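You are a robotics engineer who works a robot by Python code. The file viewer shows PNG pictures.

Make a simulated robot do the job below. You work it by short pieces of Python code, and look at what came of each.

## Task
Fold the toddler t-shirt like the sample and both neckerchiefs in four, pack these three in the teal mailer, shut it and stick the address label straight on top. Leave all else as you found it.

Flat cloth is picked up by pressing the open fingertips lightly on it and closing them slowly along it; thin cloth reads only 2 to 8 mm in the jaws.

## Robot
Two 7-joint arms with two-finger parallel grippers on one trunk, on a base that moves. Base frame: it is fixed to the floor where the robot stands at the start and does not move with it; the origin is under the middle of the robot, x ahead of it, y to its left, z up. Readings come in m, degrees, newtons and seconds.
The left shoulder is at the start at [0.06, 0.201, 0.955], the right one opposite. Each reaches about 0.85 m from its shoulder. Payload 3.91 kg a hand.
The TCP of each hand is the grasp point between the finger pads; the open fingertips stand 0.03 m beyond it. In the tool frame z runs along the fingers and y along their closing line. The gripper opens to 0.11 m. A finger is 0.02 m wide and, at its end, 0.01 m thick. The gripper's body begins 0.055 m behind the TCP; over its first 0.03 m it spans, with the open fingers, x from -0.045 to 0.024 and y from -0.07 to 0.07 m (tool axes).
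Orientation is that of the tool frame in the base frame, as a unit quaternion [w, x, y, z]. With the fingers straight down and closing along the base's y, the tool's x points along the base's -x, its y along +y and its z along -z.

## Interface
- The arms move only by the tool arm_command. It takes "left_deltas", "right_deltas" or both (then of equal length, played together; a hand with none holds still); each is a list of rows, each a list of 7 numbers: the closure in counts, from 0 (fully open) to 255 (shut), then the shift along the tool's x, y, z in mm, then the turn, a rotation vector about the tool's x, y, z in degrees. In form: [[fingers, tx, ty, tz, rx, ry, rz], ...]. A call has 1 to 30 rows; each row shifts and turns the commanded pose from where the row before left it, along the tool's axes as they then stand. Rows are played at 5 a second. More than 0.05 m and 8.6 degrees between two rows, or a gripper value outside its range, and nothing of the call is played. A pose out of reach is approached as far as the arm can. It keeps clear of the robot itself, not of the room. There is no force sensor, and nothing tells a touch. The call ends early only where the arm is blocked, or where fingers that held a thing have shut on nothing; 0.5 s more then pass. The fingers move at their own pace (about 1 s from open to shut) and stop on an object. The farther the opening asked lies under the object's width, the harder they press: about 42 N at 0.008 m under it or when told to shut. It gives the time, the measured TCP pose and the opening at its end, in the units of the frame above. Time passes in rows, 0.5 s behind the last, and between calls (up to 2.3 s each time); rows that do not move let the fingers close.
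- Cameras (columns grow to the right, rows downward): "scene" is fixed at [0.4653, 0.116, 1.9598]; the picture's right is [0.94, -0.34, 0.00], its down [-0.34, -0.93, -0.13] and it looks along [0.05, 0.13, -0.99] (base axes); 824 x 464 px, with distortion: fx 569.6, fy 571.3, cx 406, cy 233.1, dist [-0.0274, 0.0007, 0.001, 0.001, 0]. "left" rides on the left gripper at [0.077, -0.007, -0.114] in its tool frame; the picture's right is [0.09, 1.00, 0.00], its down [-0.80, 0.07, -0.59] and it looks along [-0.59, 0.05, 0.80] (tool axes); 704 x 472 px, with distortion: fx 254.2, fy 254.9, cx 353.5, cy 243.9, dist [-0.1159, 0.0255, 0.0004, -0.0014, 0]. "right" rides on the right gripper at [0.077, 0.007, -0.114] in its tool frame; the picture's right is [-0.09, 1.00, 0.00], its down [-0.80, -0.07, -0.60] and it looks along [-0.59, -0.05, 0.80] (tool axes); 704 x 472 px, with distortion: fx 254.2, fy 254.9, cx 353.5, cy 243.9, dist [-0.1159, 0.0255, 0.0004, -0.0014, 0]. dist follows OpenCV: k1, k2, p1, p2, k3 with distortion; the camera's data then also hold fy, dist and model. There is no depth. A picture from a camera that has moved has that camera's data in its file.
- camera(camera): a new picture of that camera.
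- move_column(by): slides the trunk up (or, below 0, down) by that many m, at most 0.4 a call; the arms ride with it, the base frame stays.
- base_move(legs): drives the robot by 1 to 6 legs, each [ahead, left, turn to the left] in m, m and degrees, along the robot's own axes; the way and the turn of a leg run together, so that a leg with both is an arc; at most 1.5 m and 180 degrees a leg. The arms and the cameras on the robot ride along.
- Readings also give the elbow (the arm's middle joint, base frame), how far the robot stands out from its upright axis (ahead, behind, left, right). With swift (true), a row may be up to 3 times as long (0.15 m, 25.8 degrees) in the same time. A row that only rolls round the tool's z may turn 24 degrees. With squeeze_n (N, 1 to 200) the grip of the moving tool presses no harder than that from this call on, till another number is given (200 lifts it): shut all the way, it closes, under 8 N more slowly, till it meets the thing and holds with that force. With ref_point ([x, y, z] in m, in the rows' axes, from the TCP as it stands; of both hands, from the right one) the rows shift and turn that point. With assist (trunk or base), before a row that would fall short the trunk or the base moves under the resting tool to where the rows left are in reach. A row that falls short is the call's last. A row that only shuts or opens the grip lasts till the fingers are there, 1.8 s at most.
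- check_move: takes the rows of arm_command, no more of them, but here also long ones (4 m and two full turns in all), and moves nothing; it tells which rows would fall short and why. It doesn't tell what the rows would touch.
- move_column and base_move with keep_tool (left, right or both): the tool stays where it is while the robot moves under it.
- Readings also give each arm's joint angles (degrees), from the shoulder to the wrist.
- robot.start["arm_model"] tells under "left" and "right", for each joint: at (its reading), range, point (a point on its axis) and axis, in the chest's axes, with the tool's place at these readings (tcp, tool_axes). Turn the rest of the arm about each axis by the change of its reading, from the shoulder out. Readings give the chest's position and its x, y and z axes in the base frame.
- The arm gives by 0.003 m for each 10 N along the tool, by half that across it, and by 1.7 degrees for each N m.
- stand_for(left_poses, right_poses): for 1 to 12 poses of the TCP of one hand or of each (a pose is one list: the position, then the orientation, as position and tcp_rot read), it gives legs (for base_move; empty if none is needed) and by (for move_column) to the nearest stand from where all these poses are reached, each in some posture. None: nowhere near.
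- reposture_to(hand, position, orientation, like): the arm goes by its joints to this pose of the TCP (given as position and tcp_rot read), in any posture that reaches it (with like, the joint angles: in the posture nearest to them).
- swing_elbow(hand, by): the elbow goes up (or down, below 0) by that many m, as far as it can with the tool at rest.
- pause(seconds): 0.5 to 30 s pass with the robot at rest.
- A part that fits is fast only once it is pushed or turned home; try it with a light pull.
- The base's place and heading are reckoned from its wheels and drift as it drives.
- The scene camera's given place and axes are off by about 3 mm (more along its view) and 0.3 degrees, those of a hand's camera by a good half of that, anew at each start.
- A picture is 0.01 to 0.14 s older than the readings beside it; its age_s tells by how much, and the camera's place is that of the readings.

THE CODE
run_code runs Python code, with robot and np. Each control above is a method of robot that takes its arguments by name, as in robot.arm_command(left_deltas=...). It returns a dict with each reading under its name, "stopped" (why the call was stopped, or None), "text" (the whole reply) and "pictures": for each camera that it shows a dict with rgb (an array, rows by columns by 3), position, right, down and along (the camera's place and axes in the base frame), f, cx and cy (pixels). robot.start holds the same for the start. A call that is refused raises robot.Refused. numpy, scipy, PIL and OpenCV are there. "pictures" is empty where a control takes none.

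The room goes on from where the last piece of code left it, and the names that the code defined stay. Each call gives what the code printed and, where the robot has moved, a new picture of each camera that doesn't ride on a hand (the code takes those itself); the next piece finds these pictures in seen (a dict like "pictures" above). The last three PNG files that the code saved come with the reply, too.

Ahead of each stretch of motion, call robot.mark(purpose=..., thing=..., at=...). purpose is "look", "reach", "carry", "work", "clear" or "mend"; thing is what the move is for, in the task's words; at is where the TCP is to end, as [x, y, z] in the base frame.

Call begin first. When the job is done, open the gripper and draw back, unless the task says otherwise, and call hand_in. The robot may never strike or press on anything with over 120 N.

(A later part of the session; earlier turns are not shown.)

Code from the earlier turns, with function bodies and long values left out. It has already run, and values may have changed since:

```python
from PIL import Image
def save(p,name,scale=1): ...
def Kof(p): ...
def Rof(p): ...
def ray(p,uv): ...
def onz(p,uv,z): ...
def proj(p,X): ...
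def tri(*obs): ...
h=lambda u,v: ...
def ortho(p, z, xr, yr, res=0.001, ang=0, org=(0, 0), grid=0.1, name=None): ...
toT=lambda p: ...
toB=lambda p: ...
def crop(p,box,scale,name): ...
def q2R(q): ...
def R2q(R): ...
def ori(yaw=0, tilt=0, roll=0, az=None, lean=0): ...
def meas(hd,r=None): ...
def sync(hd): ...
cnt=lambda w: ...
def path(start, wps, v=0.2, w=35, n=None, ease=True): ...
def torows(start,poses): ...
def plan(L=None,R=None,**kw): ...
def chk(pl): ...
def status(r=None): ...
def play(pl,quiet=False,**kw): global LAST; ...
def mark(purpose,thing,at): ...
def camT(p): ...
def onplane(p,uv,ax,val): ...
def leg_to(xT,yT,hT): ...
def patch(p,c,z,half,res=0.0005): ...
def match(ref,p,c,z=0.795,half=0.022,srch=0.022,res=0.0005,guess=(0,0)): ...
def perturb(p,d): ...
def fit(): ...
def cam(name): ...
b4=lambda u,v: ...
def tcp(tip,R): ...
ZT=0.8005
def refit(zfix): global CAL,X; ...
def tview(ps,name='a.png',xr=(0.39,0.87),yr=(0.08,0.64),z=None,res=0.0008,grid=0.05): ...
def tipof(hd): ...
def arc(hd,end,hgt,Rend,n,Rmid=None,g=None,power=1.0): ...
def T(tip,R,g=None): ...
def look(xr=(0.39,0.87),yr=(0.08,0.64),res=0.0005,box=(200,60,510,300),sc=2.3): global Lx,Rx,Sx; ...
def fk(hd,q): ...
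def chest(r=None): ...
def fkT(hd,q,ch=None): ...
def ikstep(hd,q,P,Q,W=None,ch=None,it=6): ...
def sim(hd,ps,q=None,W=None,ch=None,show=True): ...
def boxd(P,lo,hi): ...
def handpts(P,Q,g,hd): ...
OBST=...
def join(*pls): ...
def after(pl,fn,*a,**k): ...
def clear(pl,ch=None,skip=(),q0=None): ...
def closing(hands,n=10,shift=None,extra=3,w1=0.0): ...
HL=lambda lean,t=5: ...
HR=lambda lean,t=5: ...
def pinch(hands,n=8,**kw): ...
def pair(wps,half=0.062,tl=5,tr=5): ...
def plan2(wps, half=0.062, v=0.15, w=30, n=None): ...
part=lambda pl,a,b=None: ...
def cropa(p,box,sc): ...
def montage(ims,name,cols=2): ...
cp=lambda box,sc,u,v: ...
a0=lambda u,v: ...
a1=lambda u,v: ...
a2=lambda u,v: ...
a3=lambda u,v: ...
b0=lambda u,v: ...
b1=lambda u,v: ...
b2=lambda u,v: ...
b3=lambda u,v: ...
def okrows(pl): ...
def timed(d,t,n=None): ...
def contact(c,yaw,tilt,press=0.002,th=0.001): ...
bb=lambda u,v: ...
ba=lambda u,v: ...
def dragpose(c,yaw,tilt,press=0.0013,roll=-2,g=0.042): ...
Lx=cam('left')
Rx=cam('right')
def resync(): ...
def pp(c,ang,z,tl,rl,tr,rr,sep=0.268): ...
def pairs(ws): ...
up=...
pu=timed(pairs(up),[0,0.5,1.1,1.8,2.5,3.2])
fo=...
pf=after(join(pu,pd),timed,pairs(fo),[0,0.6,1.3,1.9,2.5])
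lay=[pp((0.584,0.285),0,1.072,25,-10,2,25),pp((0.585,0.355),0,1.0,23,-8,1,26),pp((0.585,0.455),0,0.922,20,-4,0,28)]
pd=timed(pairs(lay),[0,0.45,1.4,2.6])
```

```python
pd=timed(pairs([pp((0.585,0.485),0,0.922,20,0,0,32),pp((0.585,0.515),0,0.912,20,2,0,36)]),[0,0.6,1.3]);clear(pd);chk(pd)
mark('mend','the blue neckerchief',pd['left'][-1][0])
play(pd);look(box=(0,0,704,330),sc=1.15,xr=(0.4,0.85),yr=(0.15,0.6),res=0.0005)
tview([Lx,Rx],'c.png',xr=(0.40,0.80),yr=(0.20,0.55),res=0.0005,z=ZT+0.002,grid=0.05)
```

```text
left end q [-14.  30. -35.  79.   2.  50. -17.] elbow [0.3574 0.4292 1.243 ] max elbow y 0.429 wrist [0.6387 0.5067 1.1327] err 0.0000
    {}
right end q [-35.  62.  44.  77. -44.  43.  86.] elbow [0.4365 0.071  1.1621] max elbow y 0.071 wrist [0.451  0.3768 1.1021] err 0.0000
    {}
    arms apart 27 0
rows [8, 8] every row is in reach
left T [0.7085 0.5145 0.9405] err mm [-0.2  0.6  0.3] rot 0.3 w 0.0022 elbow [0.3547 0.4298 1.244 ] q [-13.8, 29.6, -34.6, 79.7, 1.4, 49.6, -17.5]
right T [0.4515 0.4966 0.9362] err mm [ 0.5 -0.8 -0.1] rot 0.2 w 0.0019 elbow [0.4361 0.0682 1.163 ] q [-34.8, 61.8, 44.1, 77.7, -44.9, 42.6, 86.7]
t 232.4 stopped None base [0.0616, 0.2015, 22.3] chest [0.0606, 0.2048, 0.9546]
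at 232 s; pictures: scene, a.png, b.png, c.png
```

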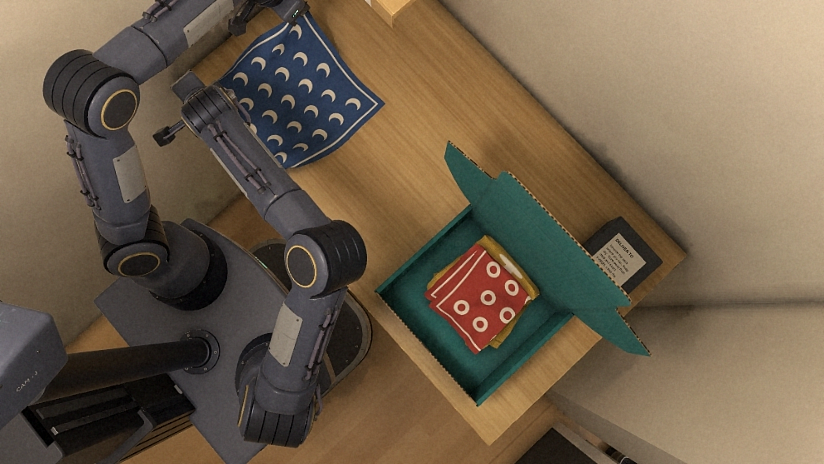

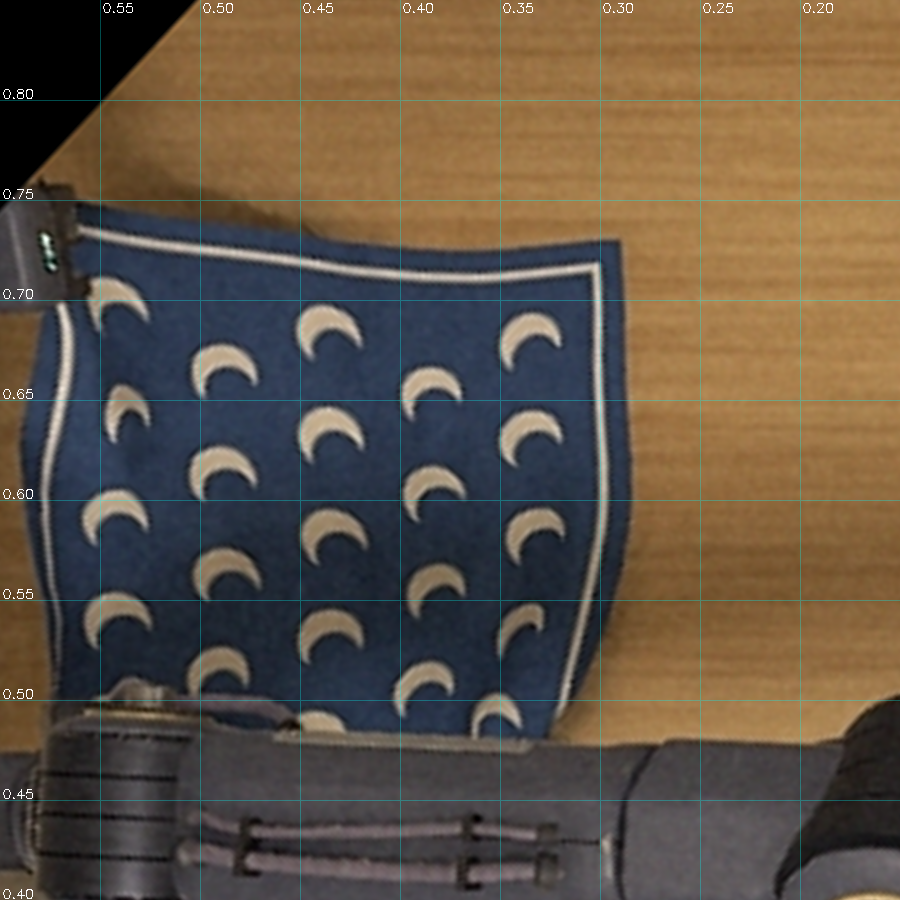

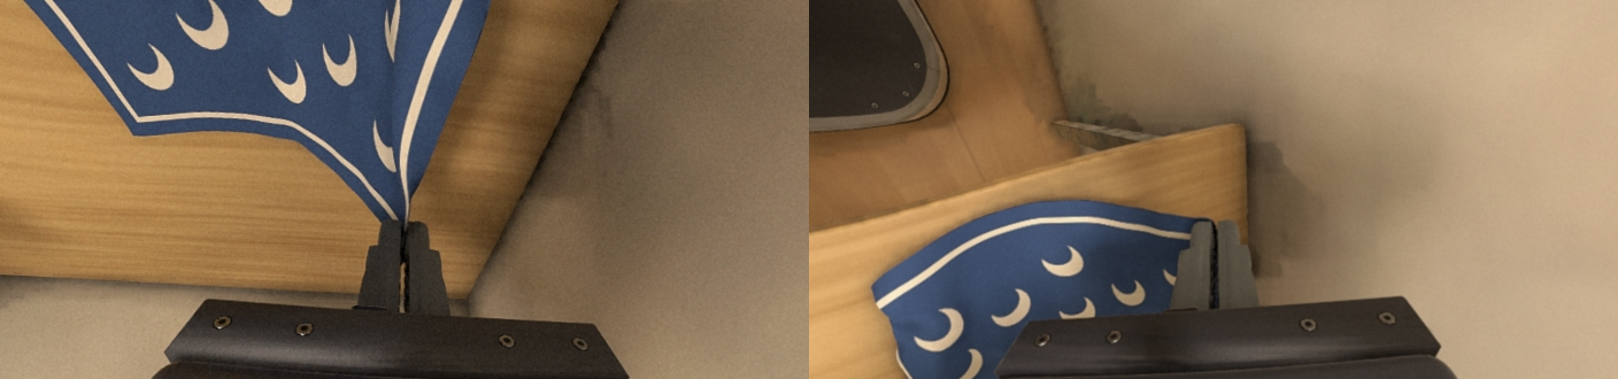

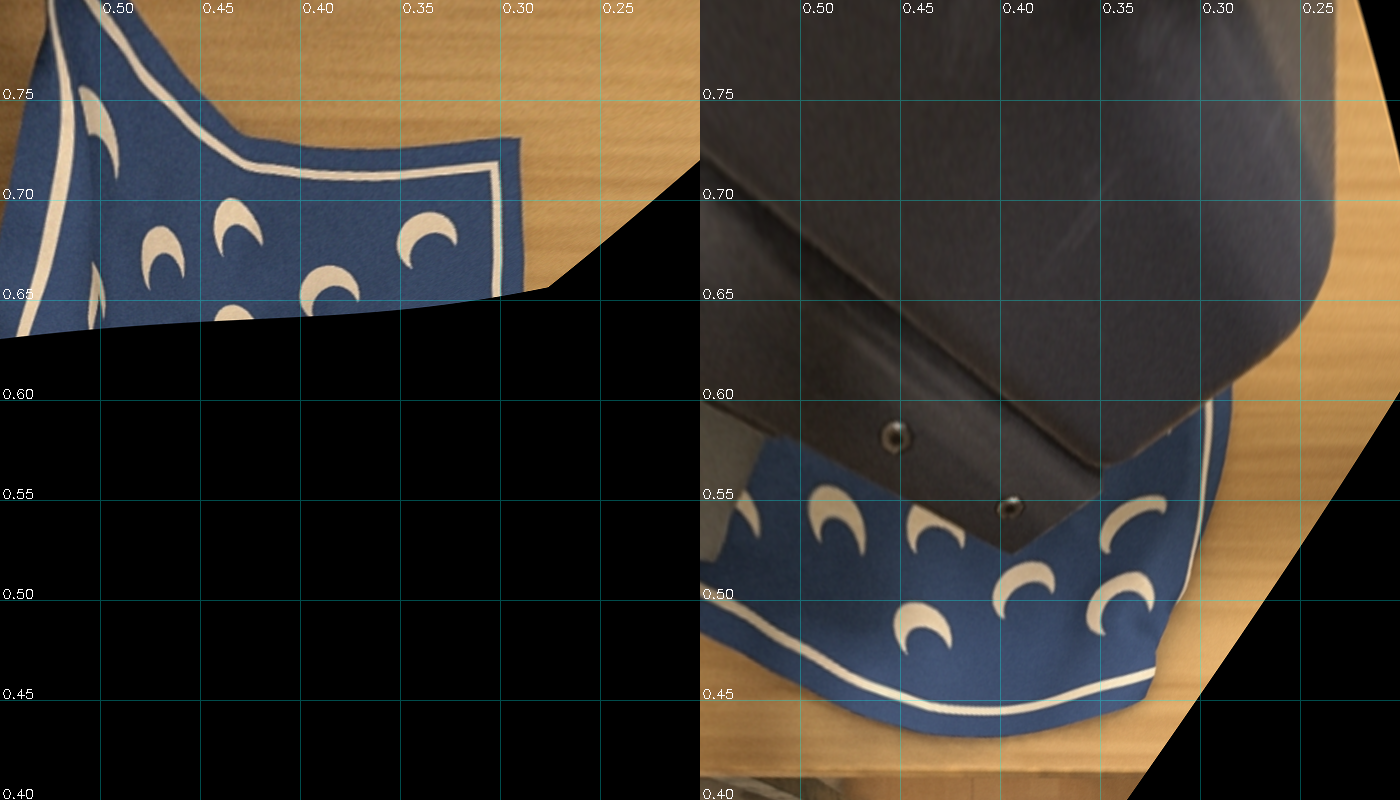

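```python
pu=timed(pairs([pp((0.585,0.44),0,0.99,22,-4,1,30,0.27),pp((0.585,0.33),0,1.075,25,-10,2,26,0.27),pp((0.585,0.205),0,1.10,25,-13,2,22,0.27)]),[0,0.8,1.7,2.7])
lay=[pp((0.585,0.265),0,1.07,25,-11,2,24,0.27),pp((0.585,0.33),0,1.052,24,-9,2,26,0.27),pp((0.585,0.40),0,1.008,22,-6,1,28,0.27),pp((0.585,0.475),0,0.922,20,-2,0,31,0.27)]
pd=after(pu,timed,pairs(lay),[0,0.6,1.1,1.7,2.7])
clear(join(pu,pd));chk(join(pu,pd))
mark('mend','the blue neckerchief',pu['left'][-1][0])
play(pu);Rx=cam('right');Sx=cam('scene');crop(Rx,(230,60,430,260),5,'a.png')
```

```text
left end q [-16.  29. -33.  80.   3.  51. -15.] elbow [0.3515 0.4255 1.2473] max elbow y 0.429 wrist [0.6397 0.4831 1.1427] err 0.0000
    {'shelf': (23, 22)}
right end q [-33.  58.  45.  81. -43.  49.  86.] elbow [0.4322 0.0472 1.1778] max elbow y 0.064 wrist [0.45   0.3539 1.1234] err 0.0000
    {}
    arms apart 18 3
rows [30, 30] every row is in reach
left T [0.7068 0.2113 1.1271] err mm [-0.8 -0.5  0.6] rot 0.2 w 0.0022 elbow [0.325  0.3491 1.265 ] q [-42.8, 32.4, -28.6, 58.9, 1.5, 70.4, 13.5]
right T [0.4486 0.1932 1.1277] err mm [-0.5 -0.5 -0.1] rot 0.3 w 0.0019 elbow [ 0.2942 -0.1525  1.255 ] q [3.5, 17.8, 65.0, 88.5, -16.9, 81.3, 61.6]
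t 236.4 stopped None base [0.0616, 0.2015, 22.3] chest [0.0608, 0.2034, 0.9544]
at 237 s; pictures: scene, a.png
```

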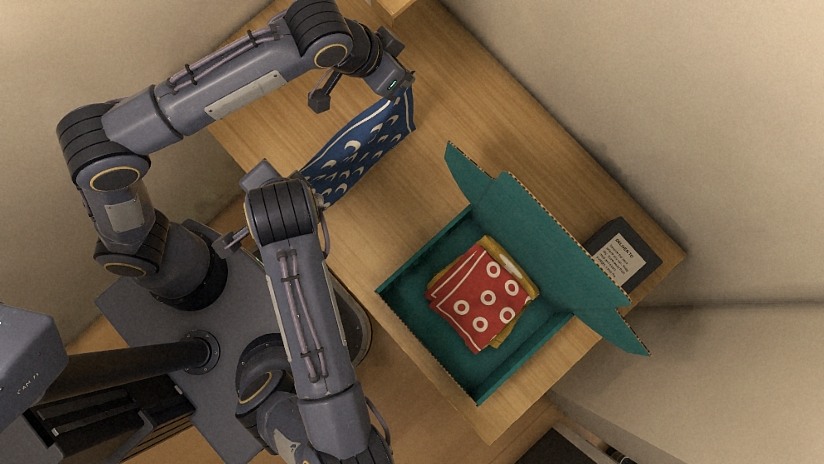

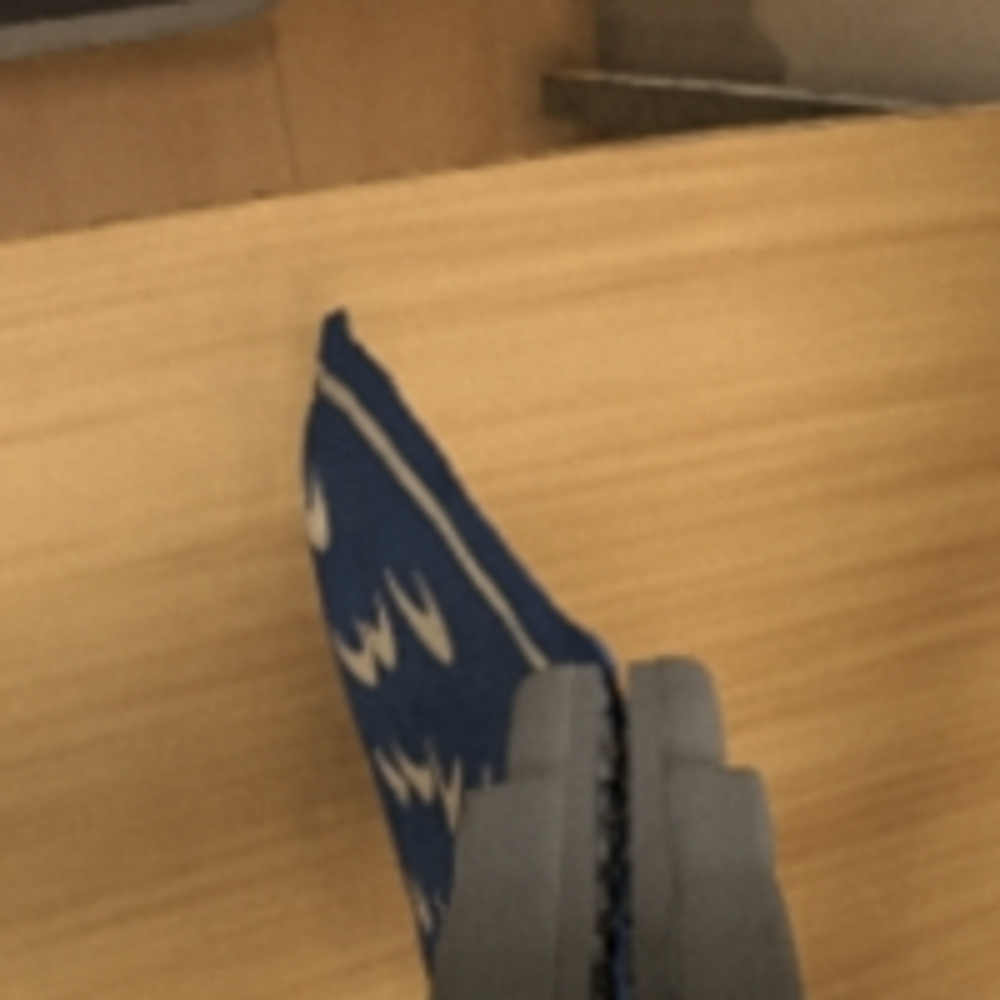

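```python
status()
import inspect
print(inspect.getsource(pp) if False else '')
print(type(pd), {k:len(v) for k,v in pd.items()} if isinstance(pd,dict) else len(pd))
print(clear(pd))
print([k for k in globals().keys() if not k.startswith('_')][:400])
```

```text
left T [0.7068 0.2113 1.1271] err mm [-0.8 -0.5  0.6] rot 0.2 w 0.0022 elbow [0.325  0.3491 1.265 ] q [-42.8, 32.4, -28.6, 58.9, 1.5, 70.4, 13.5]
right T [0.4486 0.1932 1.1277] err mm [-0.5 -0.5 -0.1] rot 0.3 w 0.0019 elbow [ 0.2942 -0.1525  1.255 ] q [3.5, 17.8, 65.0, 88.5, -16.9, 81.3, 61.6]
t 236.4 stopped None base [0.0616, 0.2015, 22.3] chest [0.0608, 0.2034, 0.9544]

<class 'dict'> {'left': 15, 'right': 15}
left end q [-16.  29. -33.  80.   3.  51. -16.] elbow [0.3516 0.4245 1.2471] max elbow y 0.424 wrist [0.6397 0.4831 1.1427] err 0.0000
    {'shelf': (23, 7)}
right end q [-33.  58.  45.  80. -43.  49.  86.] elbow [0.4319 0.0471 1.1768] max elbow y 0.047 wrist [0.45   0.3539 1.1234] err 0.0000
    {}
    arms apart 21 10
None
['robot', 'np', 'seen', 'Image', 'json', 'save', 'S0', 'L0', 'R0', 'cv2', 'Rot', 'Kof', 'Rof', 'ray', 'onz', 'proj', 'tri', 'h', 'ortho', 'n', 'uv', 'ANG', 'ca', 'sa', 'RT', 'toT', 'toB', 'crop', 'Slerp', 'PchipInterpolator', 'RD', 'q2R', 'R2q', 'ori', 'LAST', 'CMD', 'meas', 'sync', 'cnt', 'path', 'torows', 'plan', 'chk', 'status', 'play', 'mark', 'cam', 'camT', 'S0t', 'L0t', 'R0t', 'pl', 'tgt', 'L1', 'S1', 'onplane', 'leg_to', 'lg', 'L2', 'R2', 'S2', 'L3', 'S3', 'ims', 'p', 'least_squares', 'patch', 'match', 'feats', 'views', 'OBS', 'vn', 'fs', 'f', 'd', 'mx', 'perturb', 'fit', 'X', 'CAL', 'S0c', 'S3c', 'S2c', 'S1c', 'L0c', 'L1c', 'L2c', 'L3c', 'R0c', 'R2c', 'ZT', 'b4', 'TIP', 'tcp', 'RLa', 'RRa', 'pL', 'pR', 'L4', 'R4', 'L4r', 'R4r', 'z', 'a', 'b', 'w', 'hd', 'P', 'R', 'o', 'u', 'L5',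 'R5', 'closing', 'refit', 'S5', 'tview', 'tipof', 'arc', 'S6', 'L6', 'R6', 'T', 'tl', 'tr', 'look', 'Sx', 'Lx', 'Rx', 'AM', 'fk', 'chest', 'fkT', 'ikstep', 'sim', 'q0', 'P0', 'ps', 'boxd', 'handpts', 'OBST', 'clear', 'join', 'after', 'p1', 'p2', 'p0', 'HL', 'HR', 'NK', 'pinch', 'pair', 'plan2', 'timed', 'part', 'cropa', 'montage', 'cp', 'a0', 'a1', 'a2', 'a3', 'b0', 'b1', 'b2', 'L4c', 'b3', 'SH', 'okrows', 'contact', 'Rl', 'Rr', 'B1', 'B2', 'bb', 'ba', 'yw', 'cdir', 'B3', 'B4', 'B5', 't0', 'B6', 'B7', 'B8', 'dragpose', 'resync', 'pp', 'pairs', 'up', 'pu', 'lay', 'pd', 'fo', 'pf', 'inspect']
at 237 s; pictures: none, as the robot has not moved
```

```python
print(lay)
mark('work','blue neckerchief',(0.585,0.475,0.95))
play(pd)
status()
look((0.38,0.85),(0.1,0.62),0.0007,None,1) if False else None
Sx=cam('scene');Lx=cam('left');Rx=cam('right')
tview([Sx],'a.png',(0.38,0.85),(0.05,0.62),ZT,0.0006,0.05)
save(np.hstack([Lx['rgb'],Rx['rgb']]),'b.png')
```

```text
[((array([0.7076, 0.2707, 1.0967]), array([[-0.9063,  0.0806,  0.4149],
       [ 0.    ,  0.9816, -0.1908],
       [-0.4226, -0.1729, -0.8897]]), None), (array([0.449 , 0.2528, 1.0974]), array([[-0.9994, -0.0142,  0.0319],
       [ 0.    ,  0.9135,  0.4067],
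       [-0.0349,  0.4065, -0.913 ]]), None)), ((array([0.7079, 0.3347, 1.0791]), array([[-0.9135,  0.0636,  0.4017],
       [ 0.    ,  0.9877, -0.1564],
       [-0.4067, -0.1429, -0.9023]]), None), (array([0.4491, 0.3168, 1.0789]), array([[-0.9994, -0.0153,  0.0314],
       [ 0.    ,  0.8988,  0.4384],
       [-0.0349,  0.4381, -0.8982]]), None)), ((array([0.7088, 0.4031, 1.0357]), array([[-0.9272,  0.0392,  0.3726],
       [ 0.    ,  0.9945, -0.1045],
       [-0.3746, -0.0969, -0.9221]]), None), (array([0.4495, 0.3859, 1.0345]), array([[-0.9998, -0.0082,  0.0154],
       [ 0.    ,  0.8829,  0.4695],
       [-0.0175,  0.4694, -0.8828]]), None)), ((array([0.7097, 0.476 , 0.9502]), array([[-0.9397,  0.0119,  0.3418],
       [ 0.    ,  0.9994, -0.0349],
       [-0.342 , -0.0328, -0.9391]]), None), (array([0.45  , 0.4595, 0.9477]), array([[-1.    ,  0.    ,  0.    ],
       [ 0.    ,  0.8572,  0.515 ],
       [ 0.    ,  0.515 , -0.8572]]), None))]
left T [0.7086 0.4766 0.9501] err mm [-1.1  0.5 -0.1] rot 0.6 w 0.0022 elbow [0.3478 0.4262 1.25  ] q [-16.0, 28.6, -32.8, 80.8, 3.2, 50.8, -15.9]
right T [0.4507 0.4591 0.9475] err mm [ 0.7 -0.5 -0.2] rot 0.4 w 0.0019 elbow [0.4324 0.046  1.178 ] q [-32.6, 57.7, 45.5, 80.7, -43.8, 49.3, 86.8]
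t 240.7 stopped None base [0.0616, 0.2016, 22.3] chest [0.0607, 0.2047, 0.9557]
left T [0.7086 0.4766 0.9501] err mm [-1.1  0.5 -0.1] rot 0.6 w 0.0022 elbow [0.3478 0.4262 1.25  ] q [-16.0, 28.6, -32.8, 80.8, 3.2, 50.8, -15.9]
right T [0.4507 0.4591 0.9475] err mm [ 0.7 -0.5 -0.2] rot 0.4 w 0.0019 elbow [0.4324 0.046  1.178 ] q [-32.6, 57.7, 45.5, 80.7, -43.8, 49.3, 86.8]
t 240.7 stopped None base [0.0616, 0.2016, 22.3] chest [0.0607, 0.2047, 0.9557]
Traceback (most recent call last):
  File "code91", line 8, in <module>
    save(np.hstack([Lx['rgb'],Rx['rgb']]),'b.png')
    ~~~~^^^^^^^^^^^^^^^^^^^^^^^^^^^^^^^^^^^^^^^^^^
  File "code1", line 8, in save
    im=Image.fromarray(p['rgb'])
                       ~^^^^^^^
IndexError: only integers, slices (`:`), ellipsis (`...`), numpy.newaxis (`None`) and integer or boolean arrays are valid indices
at 241 s; pictures: scene, a.png
```

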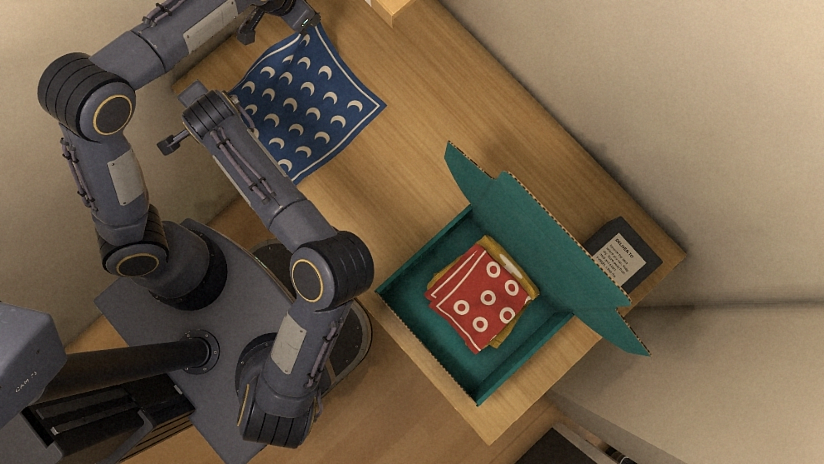

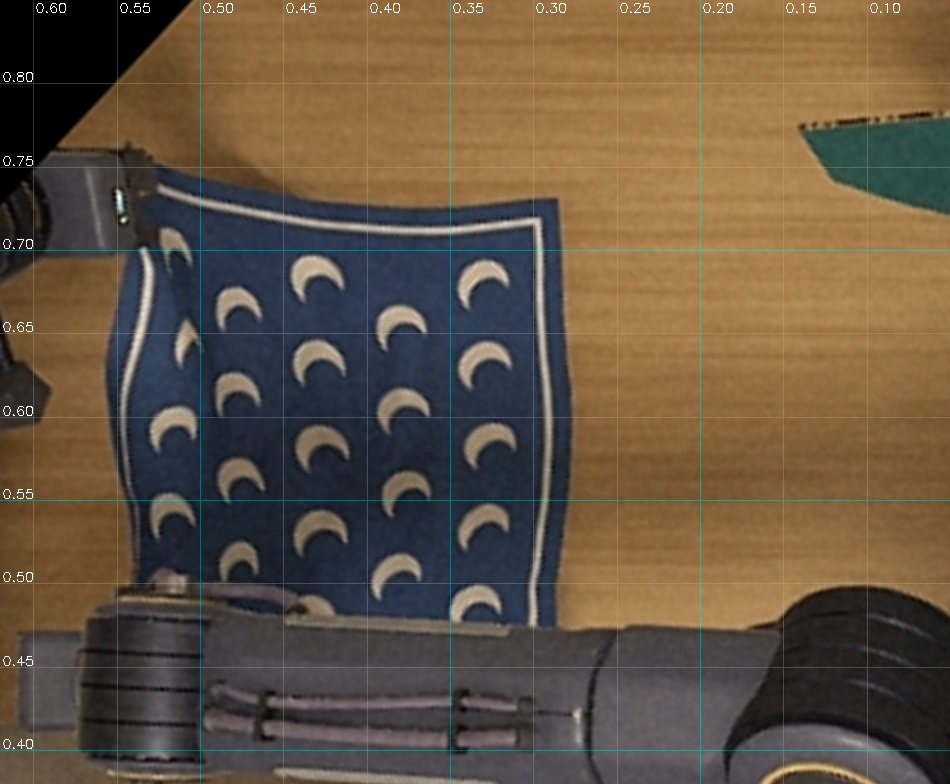

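```python
Image.fromarray(np.vstack([Lx['rgb'],Rx['rgb']])).resize((1056,1416),Image.LANCZOS).save('b.png')
tview([Lx,Rx],'c.png',(0.38,0.78),(0.2,0.55),ZT,0.0006,0.05)
```

```text
at 241 s; pictures: b.png, c.png
```

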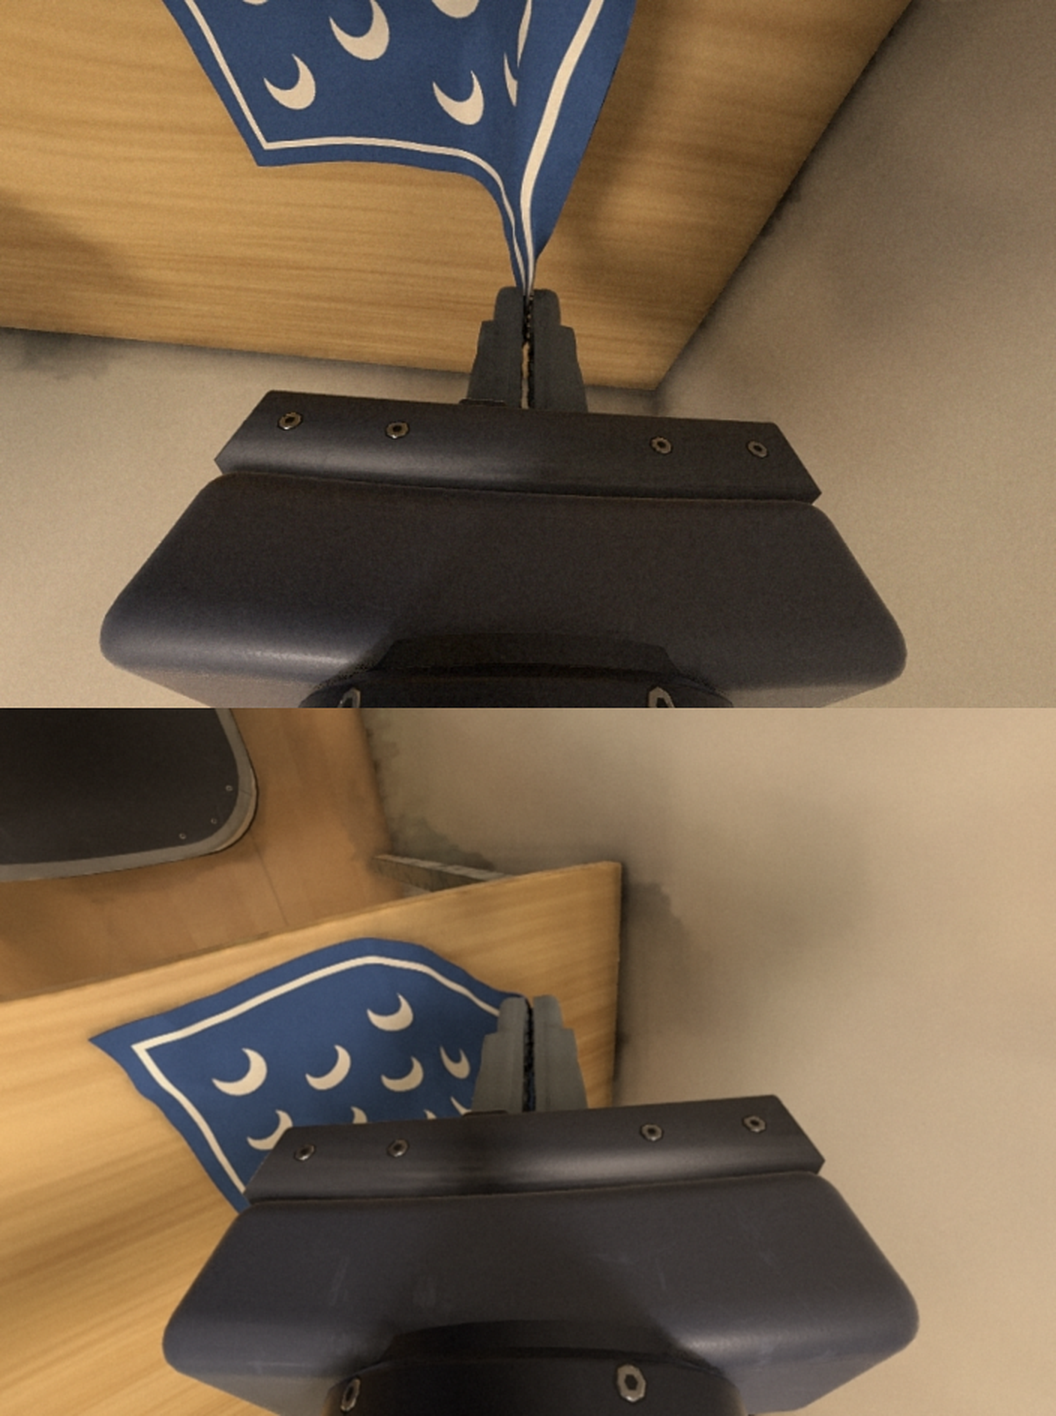

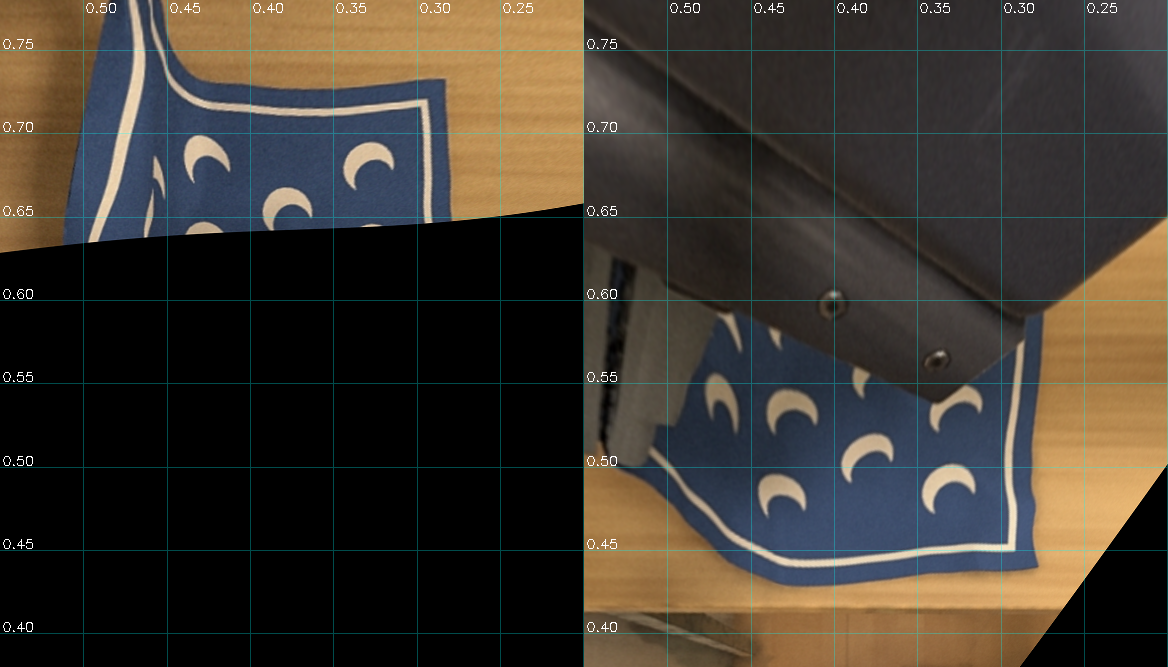

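```python
import inspect
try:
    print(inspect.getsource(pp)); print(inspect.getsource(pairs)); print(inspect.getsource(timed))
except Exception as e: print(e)
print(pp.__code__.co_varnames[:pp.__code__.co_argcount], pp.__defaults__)
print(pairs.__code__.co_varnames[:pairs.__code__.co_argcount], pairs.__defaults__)
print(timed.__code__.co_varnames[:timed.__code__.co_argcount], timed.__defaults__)
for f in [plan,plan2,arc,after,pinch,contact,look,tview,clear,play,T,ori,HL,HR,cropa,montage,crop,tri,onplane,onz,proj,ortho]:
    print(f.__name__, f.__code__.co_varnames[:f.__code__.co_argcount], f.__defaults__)
fo=[pp((0.585,0.412),0,0.912,18,4,0,29),pp((0.585,0.357),0,0.884,14,16,0,30),pp((0.585,0.325),-0.5,0.846,10,26,0,33),pp((0.585,0.314),-1,0.8125,8,28,0,34)]
for w in fo: print(np.round(w[0][0]+0.03*w[0][1][:,2],4),np.round(w[1][0]+0.03*w[1][1][:,2],4))
print(OBST)
```

```text
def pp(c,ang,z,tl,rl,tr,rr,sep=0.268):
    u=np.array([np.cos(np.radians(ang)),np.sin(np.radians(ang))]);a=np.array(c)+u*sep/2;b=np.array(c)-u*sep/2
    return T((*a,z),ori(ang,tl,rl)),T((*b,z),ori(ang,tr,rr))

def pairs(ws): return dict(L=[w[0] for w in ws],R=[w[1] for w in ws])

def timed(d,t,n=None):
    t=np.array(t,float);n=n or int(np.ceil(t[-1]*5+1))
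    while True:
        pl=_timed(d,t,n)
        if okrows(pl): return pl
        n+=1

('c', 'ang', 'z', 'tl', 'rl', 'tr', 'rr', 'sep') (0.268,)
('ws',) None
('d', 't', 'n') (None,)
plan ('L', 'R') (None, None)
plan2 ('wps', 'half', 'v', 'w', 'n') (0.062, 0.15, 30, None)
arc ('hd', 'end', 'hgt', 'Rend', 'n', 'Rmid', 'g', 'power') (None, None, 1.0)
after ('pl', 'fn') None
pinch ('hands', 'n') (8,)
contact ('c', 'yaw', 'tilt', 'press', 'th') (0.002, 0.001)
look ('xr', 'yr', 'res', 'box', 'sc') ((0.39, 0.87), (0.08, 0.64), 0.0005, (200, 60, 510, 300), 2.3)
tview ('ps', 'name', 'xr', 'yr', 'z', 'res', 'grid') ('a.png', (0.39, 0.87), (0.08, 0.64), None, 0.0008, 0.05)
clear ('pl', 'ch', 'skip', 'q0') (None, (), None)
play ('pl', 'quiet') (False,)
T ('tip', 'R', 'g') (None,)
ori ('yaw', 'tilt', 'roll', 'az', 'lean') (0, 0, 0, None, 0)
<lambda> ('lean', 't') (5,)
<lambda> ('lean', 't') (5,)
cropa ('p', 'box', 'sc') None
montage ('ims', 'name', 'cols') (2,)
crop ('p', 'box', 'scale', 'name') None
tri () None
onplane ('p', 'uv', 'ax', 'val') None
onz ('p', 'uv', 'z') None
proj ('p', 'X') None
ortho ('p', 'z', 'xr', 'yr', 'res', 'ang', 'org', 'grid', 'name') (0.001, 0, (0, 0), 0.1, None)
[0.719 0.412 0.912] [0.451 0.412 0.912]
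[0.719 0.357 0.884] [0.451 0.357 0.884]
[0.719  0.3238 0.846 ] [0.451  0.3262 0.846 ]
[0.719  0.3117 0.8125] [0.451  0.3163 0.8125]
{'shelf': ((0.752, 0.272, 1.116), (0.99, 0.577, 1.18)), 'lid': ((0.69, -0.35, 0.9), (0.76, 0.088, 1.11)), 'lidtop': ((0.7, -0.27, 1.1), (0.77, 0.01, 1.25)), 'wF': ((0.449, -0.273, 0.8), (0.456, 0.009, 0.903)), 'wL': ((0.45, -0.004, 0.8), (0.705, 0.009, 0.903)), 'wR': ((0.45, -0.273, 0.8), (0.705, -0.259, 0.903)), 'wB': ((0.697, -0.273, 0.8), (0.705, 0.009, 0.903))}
at 241 s; pictures: none, as the robot has not moved
```

```python
resync()
fo=[pp((0.586,0.412),0,0.912,18,4,0,29),pp((0.586,0.357),0.3,0.884,14,16,0,30),pp((0.586,0.325),0.6,0.846,10,26,0,33),pp((0.586,0.3135),1,0.8125,8,28,0,34)]
pf=timed(pairs(fo),[0.9,1.7,2.4,3.2])
clear(pf); print(chk(pf))
```

```text
Traceback (most recent call last):
  File "code94", line 3, in <module>
    pf=timed(pairs(fo),[0.9,1.7,2.4,3.2])
  File "code49", line 11, in timed
    pl=_timed(d,t,n)
  File "code40", line 22, in timed
    f=PchipInterpolator(t,np.array(P));sl=Slerp(t,Rot.from_matrix(np.array(Rs)))
ValueError: The length of `y` along `axis`=0 doesn't match the length of `x`
at 241 s; pictures: none, as the robot has not moved
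```

```python
pf=timed(pairs(fo),[0,0.9,1.7,2.4,3.2])
clear(pf); print(chk(pf))
```

```text
left end q [-42.  64. -44.  71. -11.  62.  24.] elbow [0.4189 0.2288 1.165 ] max elbow y 0.421 wrist [0.6931 0.205  1.0179] err 0.0000
    {'bodyZ': (46, 16), 'tipZ': (6, 16), 'shelf': (33, 9)}
right end q [ -7.  48.  41. 116. -52.  23.  82.] elbow [ 0.4429 -0.0815  1.1775] max elbow y 0.040 wrist [0.4543 0.1797 1.0073] err 0.0000
    {'bodyZ': (38, 16), 'tipZ': (6, 16)}
    arms apart 23 11
rows [17, 17] every row is in reach
None
at 241 s; pictures: scene
```

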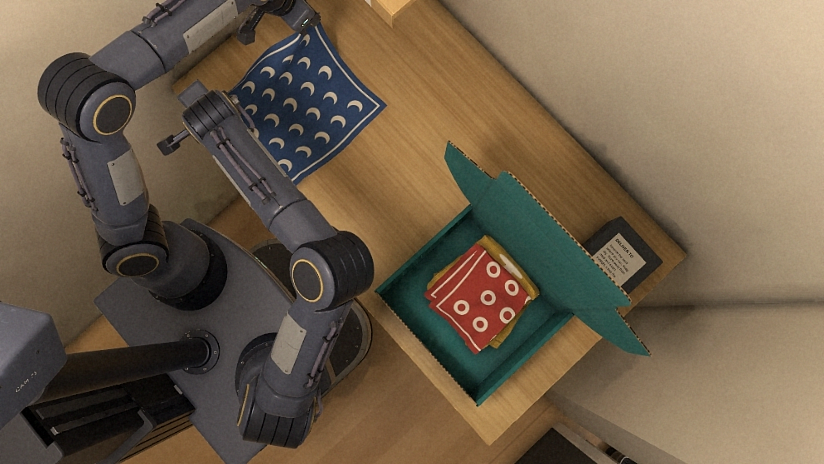

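```python
mark('work','blue neckerchief',(0.586,0.30,0.84))
play(pf)
Sx=cam('scene');Lx=cam('left');Rx=cam('right')
tview([Sx,Lx,Rx],'a.png',(0.38,0.80),(0.2,0.52),ZT+0.003,0.0007,0.05)
Image.fromarray(np.vstack([Lx['rgb'][:300],Rx['rgb'][:300]])).resize((1232,1050),Image.LANCZOS).save('b.png')
```

```text
left T [0.7173 0.3002 0.8402] err mm [ 0.8 -1.5  1.5] rot 0.3 w 0.0022 elbow [0.4164 0.2264 1.166 ] q [-42.2, 63.6, -44.4, 71.0, -10.5, 61.6, 23.6]
right T [0.4516 0.2955 0.8374] err mm [-0.7  1.1  0. ] rot 0.2 w 0.0019 elbow [ 0.4383 -0.0773  1.183 ] q [-9.1, 47.7, 39.9, 116.5, -50.2, 22.3, 82.0]
t 245.0 stopped None base [0.0616, 0.2015, 22.3] chest [0.0613, 0.2037, 0.955]
at 245 s; pictures: scene, a.png, b.png
```

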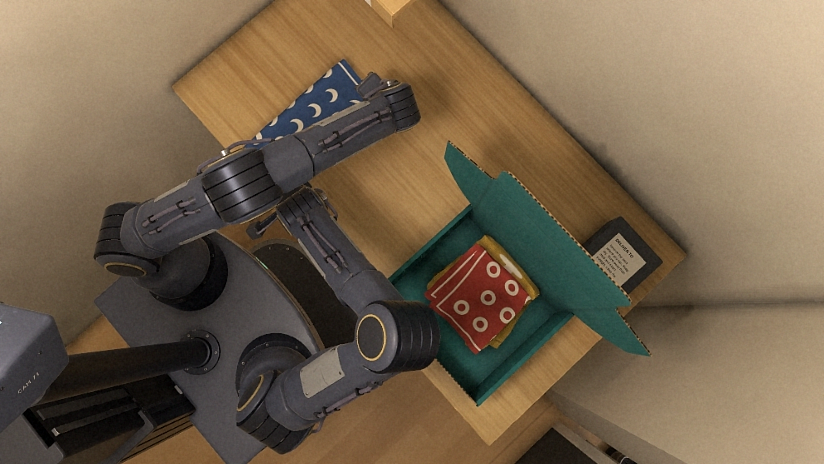

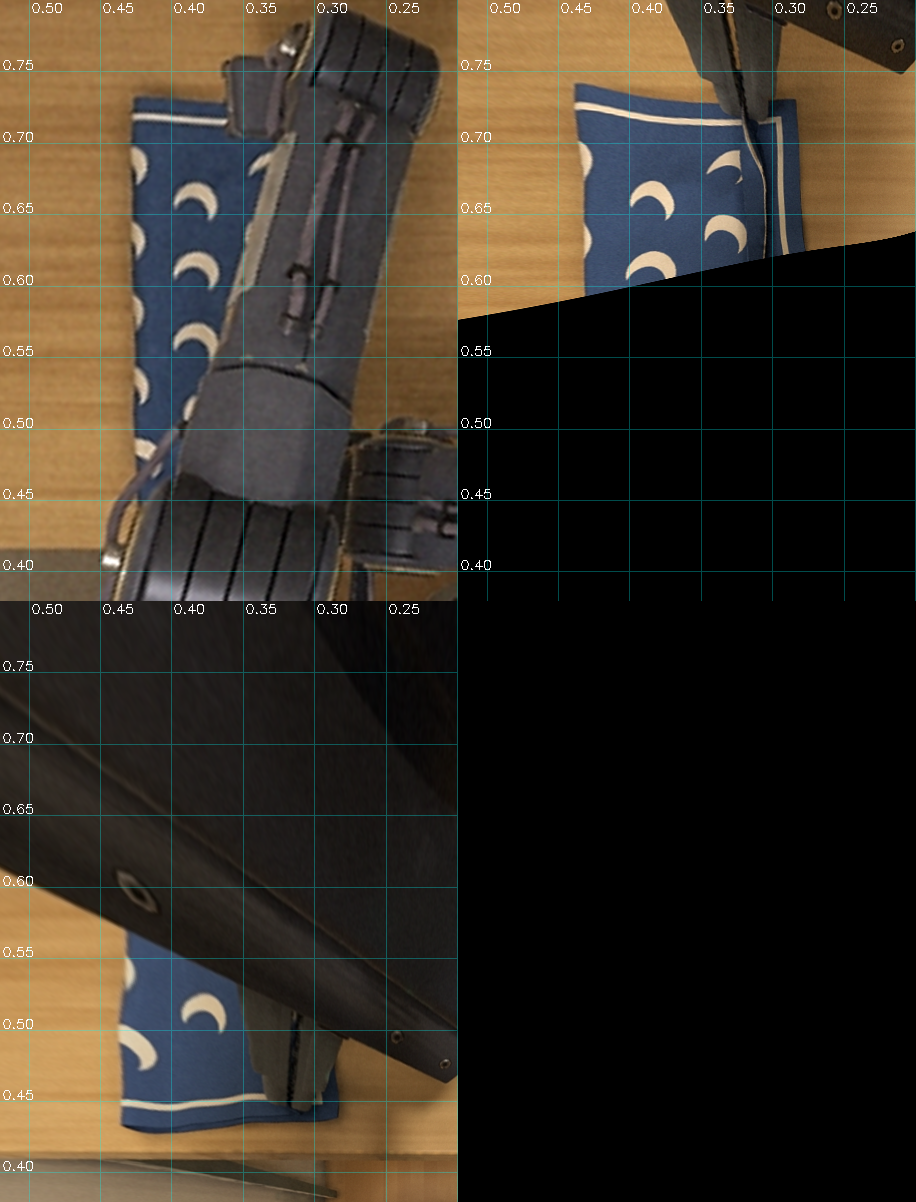

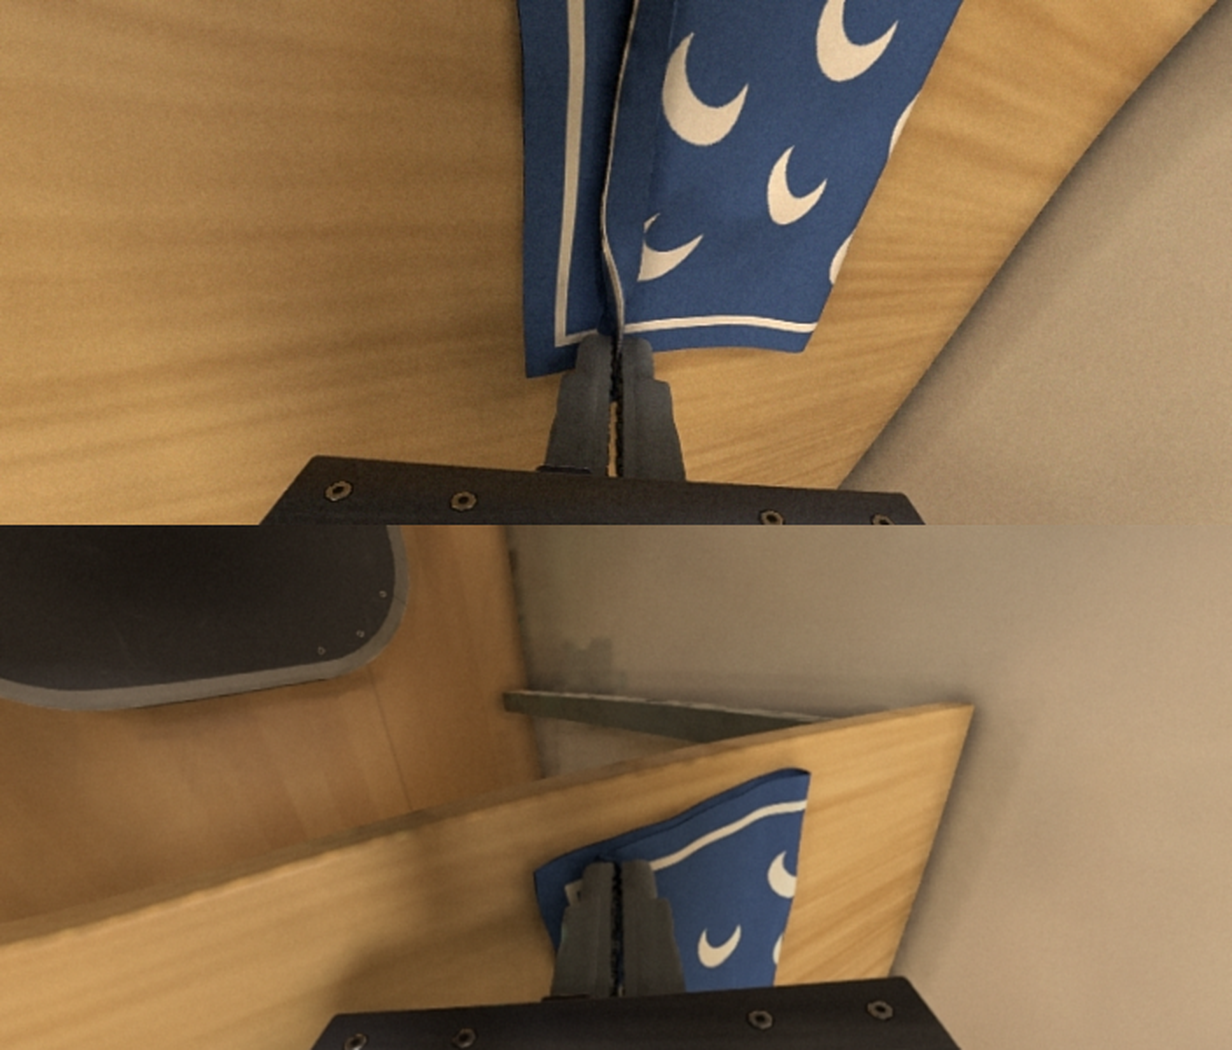

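```python
def g(w,gr): return ((w[0][0],w[0][1],gr),(w[1][0],w[1][1],gr))
ws=[g(pp((0.586,0.3135),1,0.815,8,26,0,31),0.022),
    g(pp((0.586,0.3135),1,0.815,8,24,0,29),0.022),
    g(pp((0.586,0.295),1,0.8105,7,14,0,18),0.022),
    g(pp((0.586,0.262),1,0.809,6,5,0,7),0.022),
    g(pp((0.586,0.245),1,0.825,6,3,0,5),0.024)]
d=pairs(ws)
d['L']+= [T((0.66,0.30,0.89),ori(-25,6,0),0.03),T((0.54,0.40,0.90),ori(-65,5,2),0.039),T((0.462,0.405,0.86),HL(2,5),0.039)]
d['R']+= [T((0.452,0.23,0.87),ori(25,2,3),0.03),T((0.455,0.255,0.88),ori(65,4,0),0.039),T((0.462,0.303,0.86),HR(2,6),0.039)]
pw=timed(d,[0,0.4,0.8,1.3,2.0,2.5,3.4,4.5,5.6])
print(len(pw['left']));clear(pw);chk(pw)
```

```text
29
left end q [-21.   2. -24. 125. -18.  52. -82.] elbow [0.2046 0.478  1.2741] max elbow y 0.478 wrist [0.4538 0.4255 1.094 ] err 0.0000
    {'bodyZ': (48, 0), 'tipZ': (4, 6), 'shelf': (28, 14)}
right end q [-17.  56.  55.  97. -56.  72.   2.] elbow [ 0.461  -0.0264  1.1595] max elbow y -0.026 wrist [0.4539 0.2785 1.0936] err 0.0000
    {'bodyZ': (41, 0), 'tipZ': (4, 6)}
    arms apart 19 12
rows [29, 29] every row is in reach
at 245 s; pictures: scene
```

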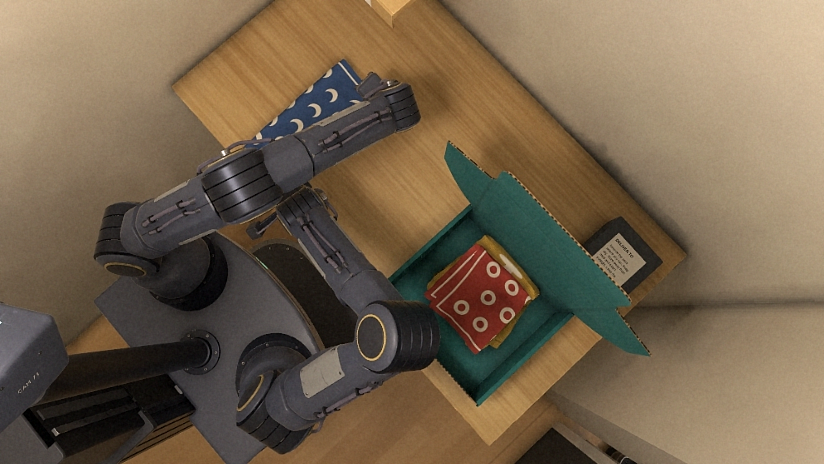

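```python
mark('clear','blue neckerchief',(0.66,0.30,0.92))
play(part(pw,0,17))
Sx=cam('scene');Lx=cam('left');Rx=cam('right')
tview([Sx,Lx,Rx],'a.png',(0.38,0.80),(0.2,0.52),ZT+0.003,0.0007,0.05)
Image.fromarray(np.vstack([Lx['rgb'][:300],Rx['rgb'][:300]])).resize((1232,1050),Image.LANCZOS).save('b.png')
```

```text
left T [0.663  0.295  0.9182] err mm [ 0.3 -1.3  0.1] rot 0.4 w 0.0282 elbow [0.3598 0.363  1.248 ] q [-31.7, 35.8, -26.0, 84.3, -4.1, 60.0, -11.7]
right T [0.4514 0.2283 0.8983] err mm [-0.3  0.1 -0.2] rot 0.2 w 0.031 elbow [ 0.4062 -0.0739  1.214 ] q [-13.9, 40.8, 46.6, 106.8, -42.4, 65.6, 58.7]
t 249.0 stopped None base [0.0616, 0.2015, 22.3] chest [0.0611, 0.2038, 0.955]
at 249 s; pictures: scene, a.png, b.png
```

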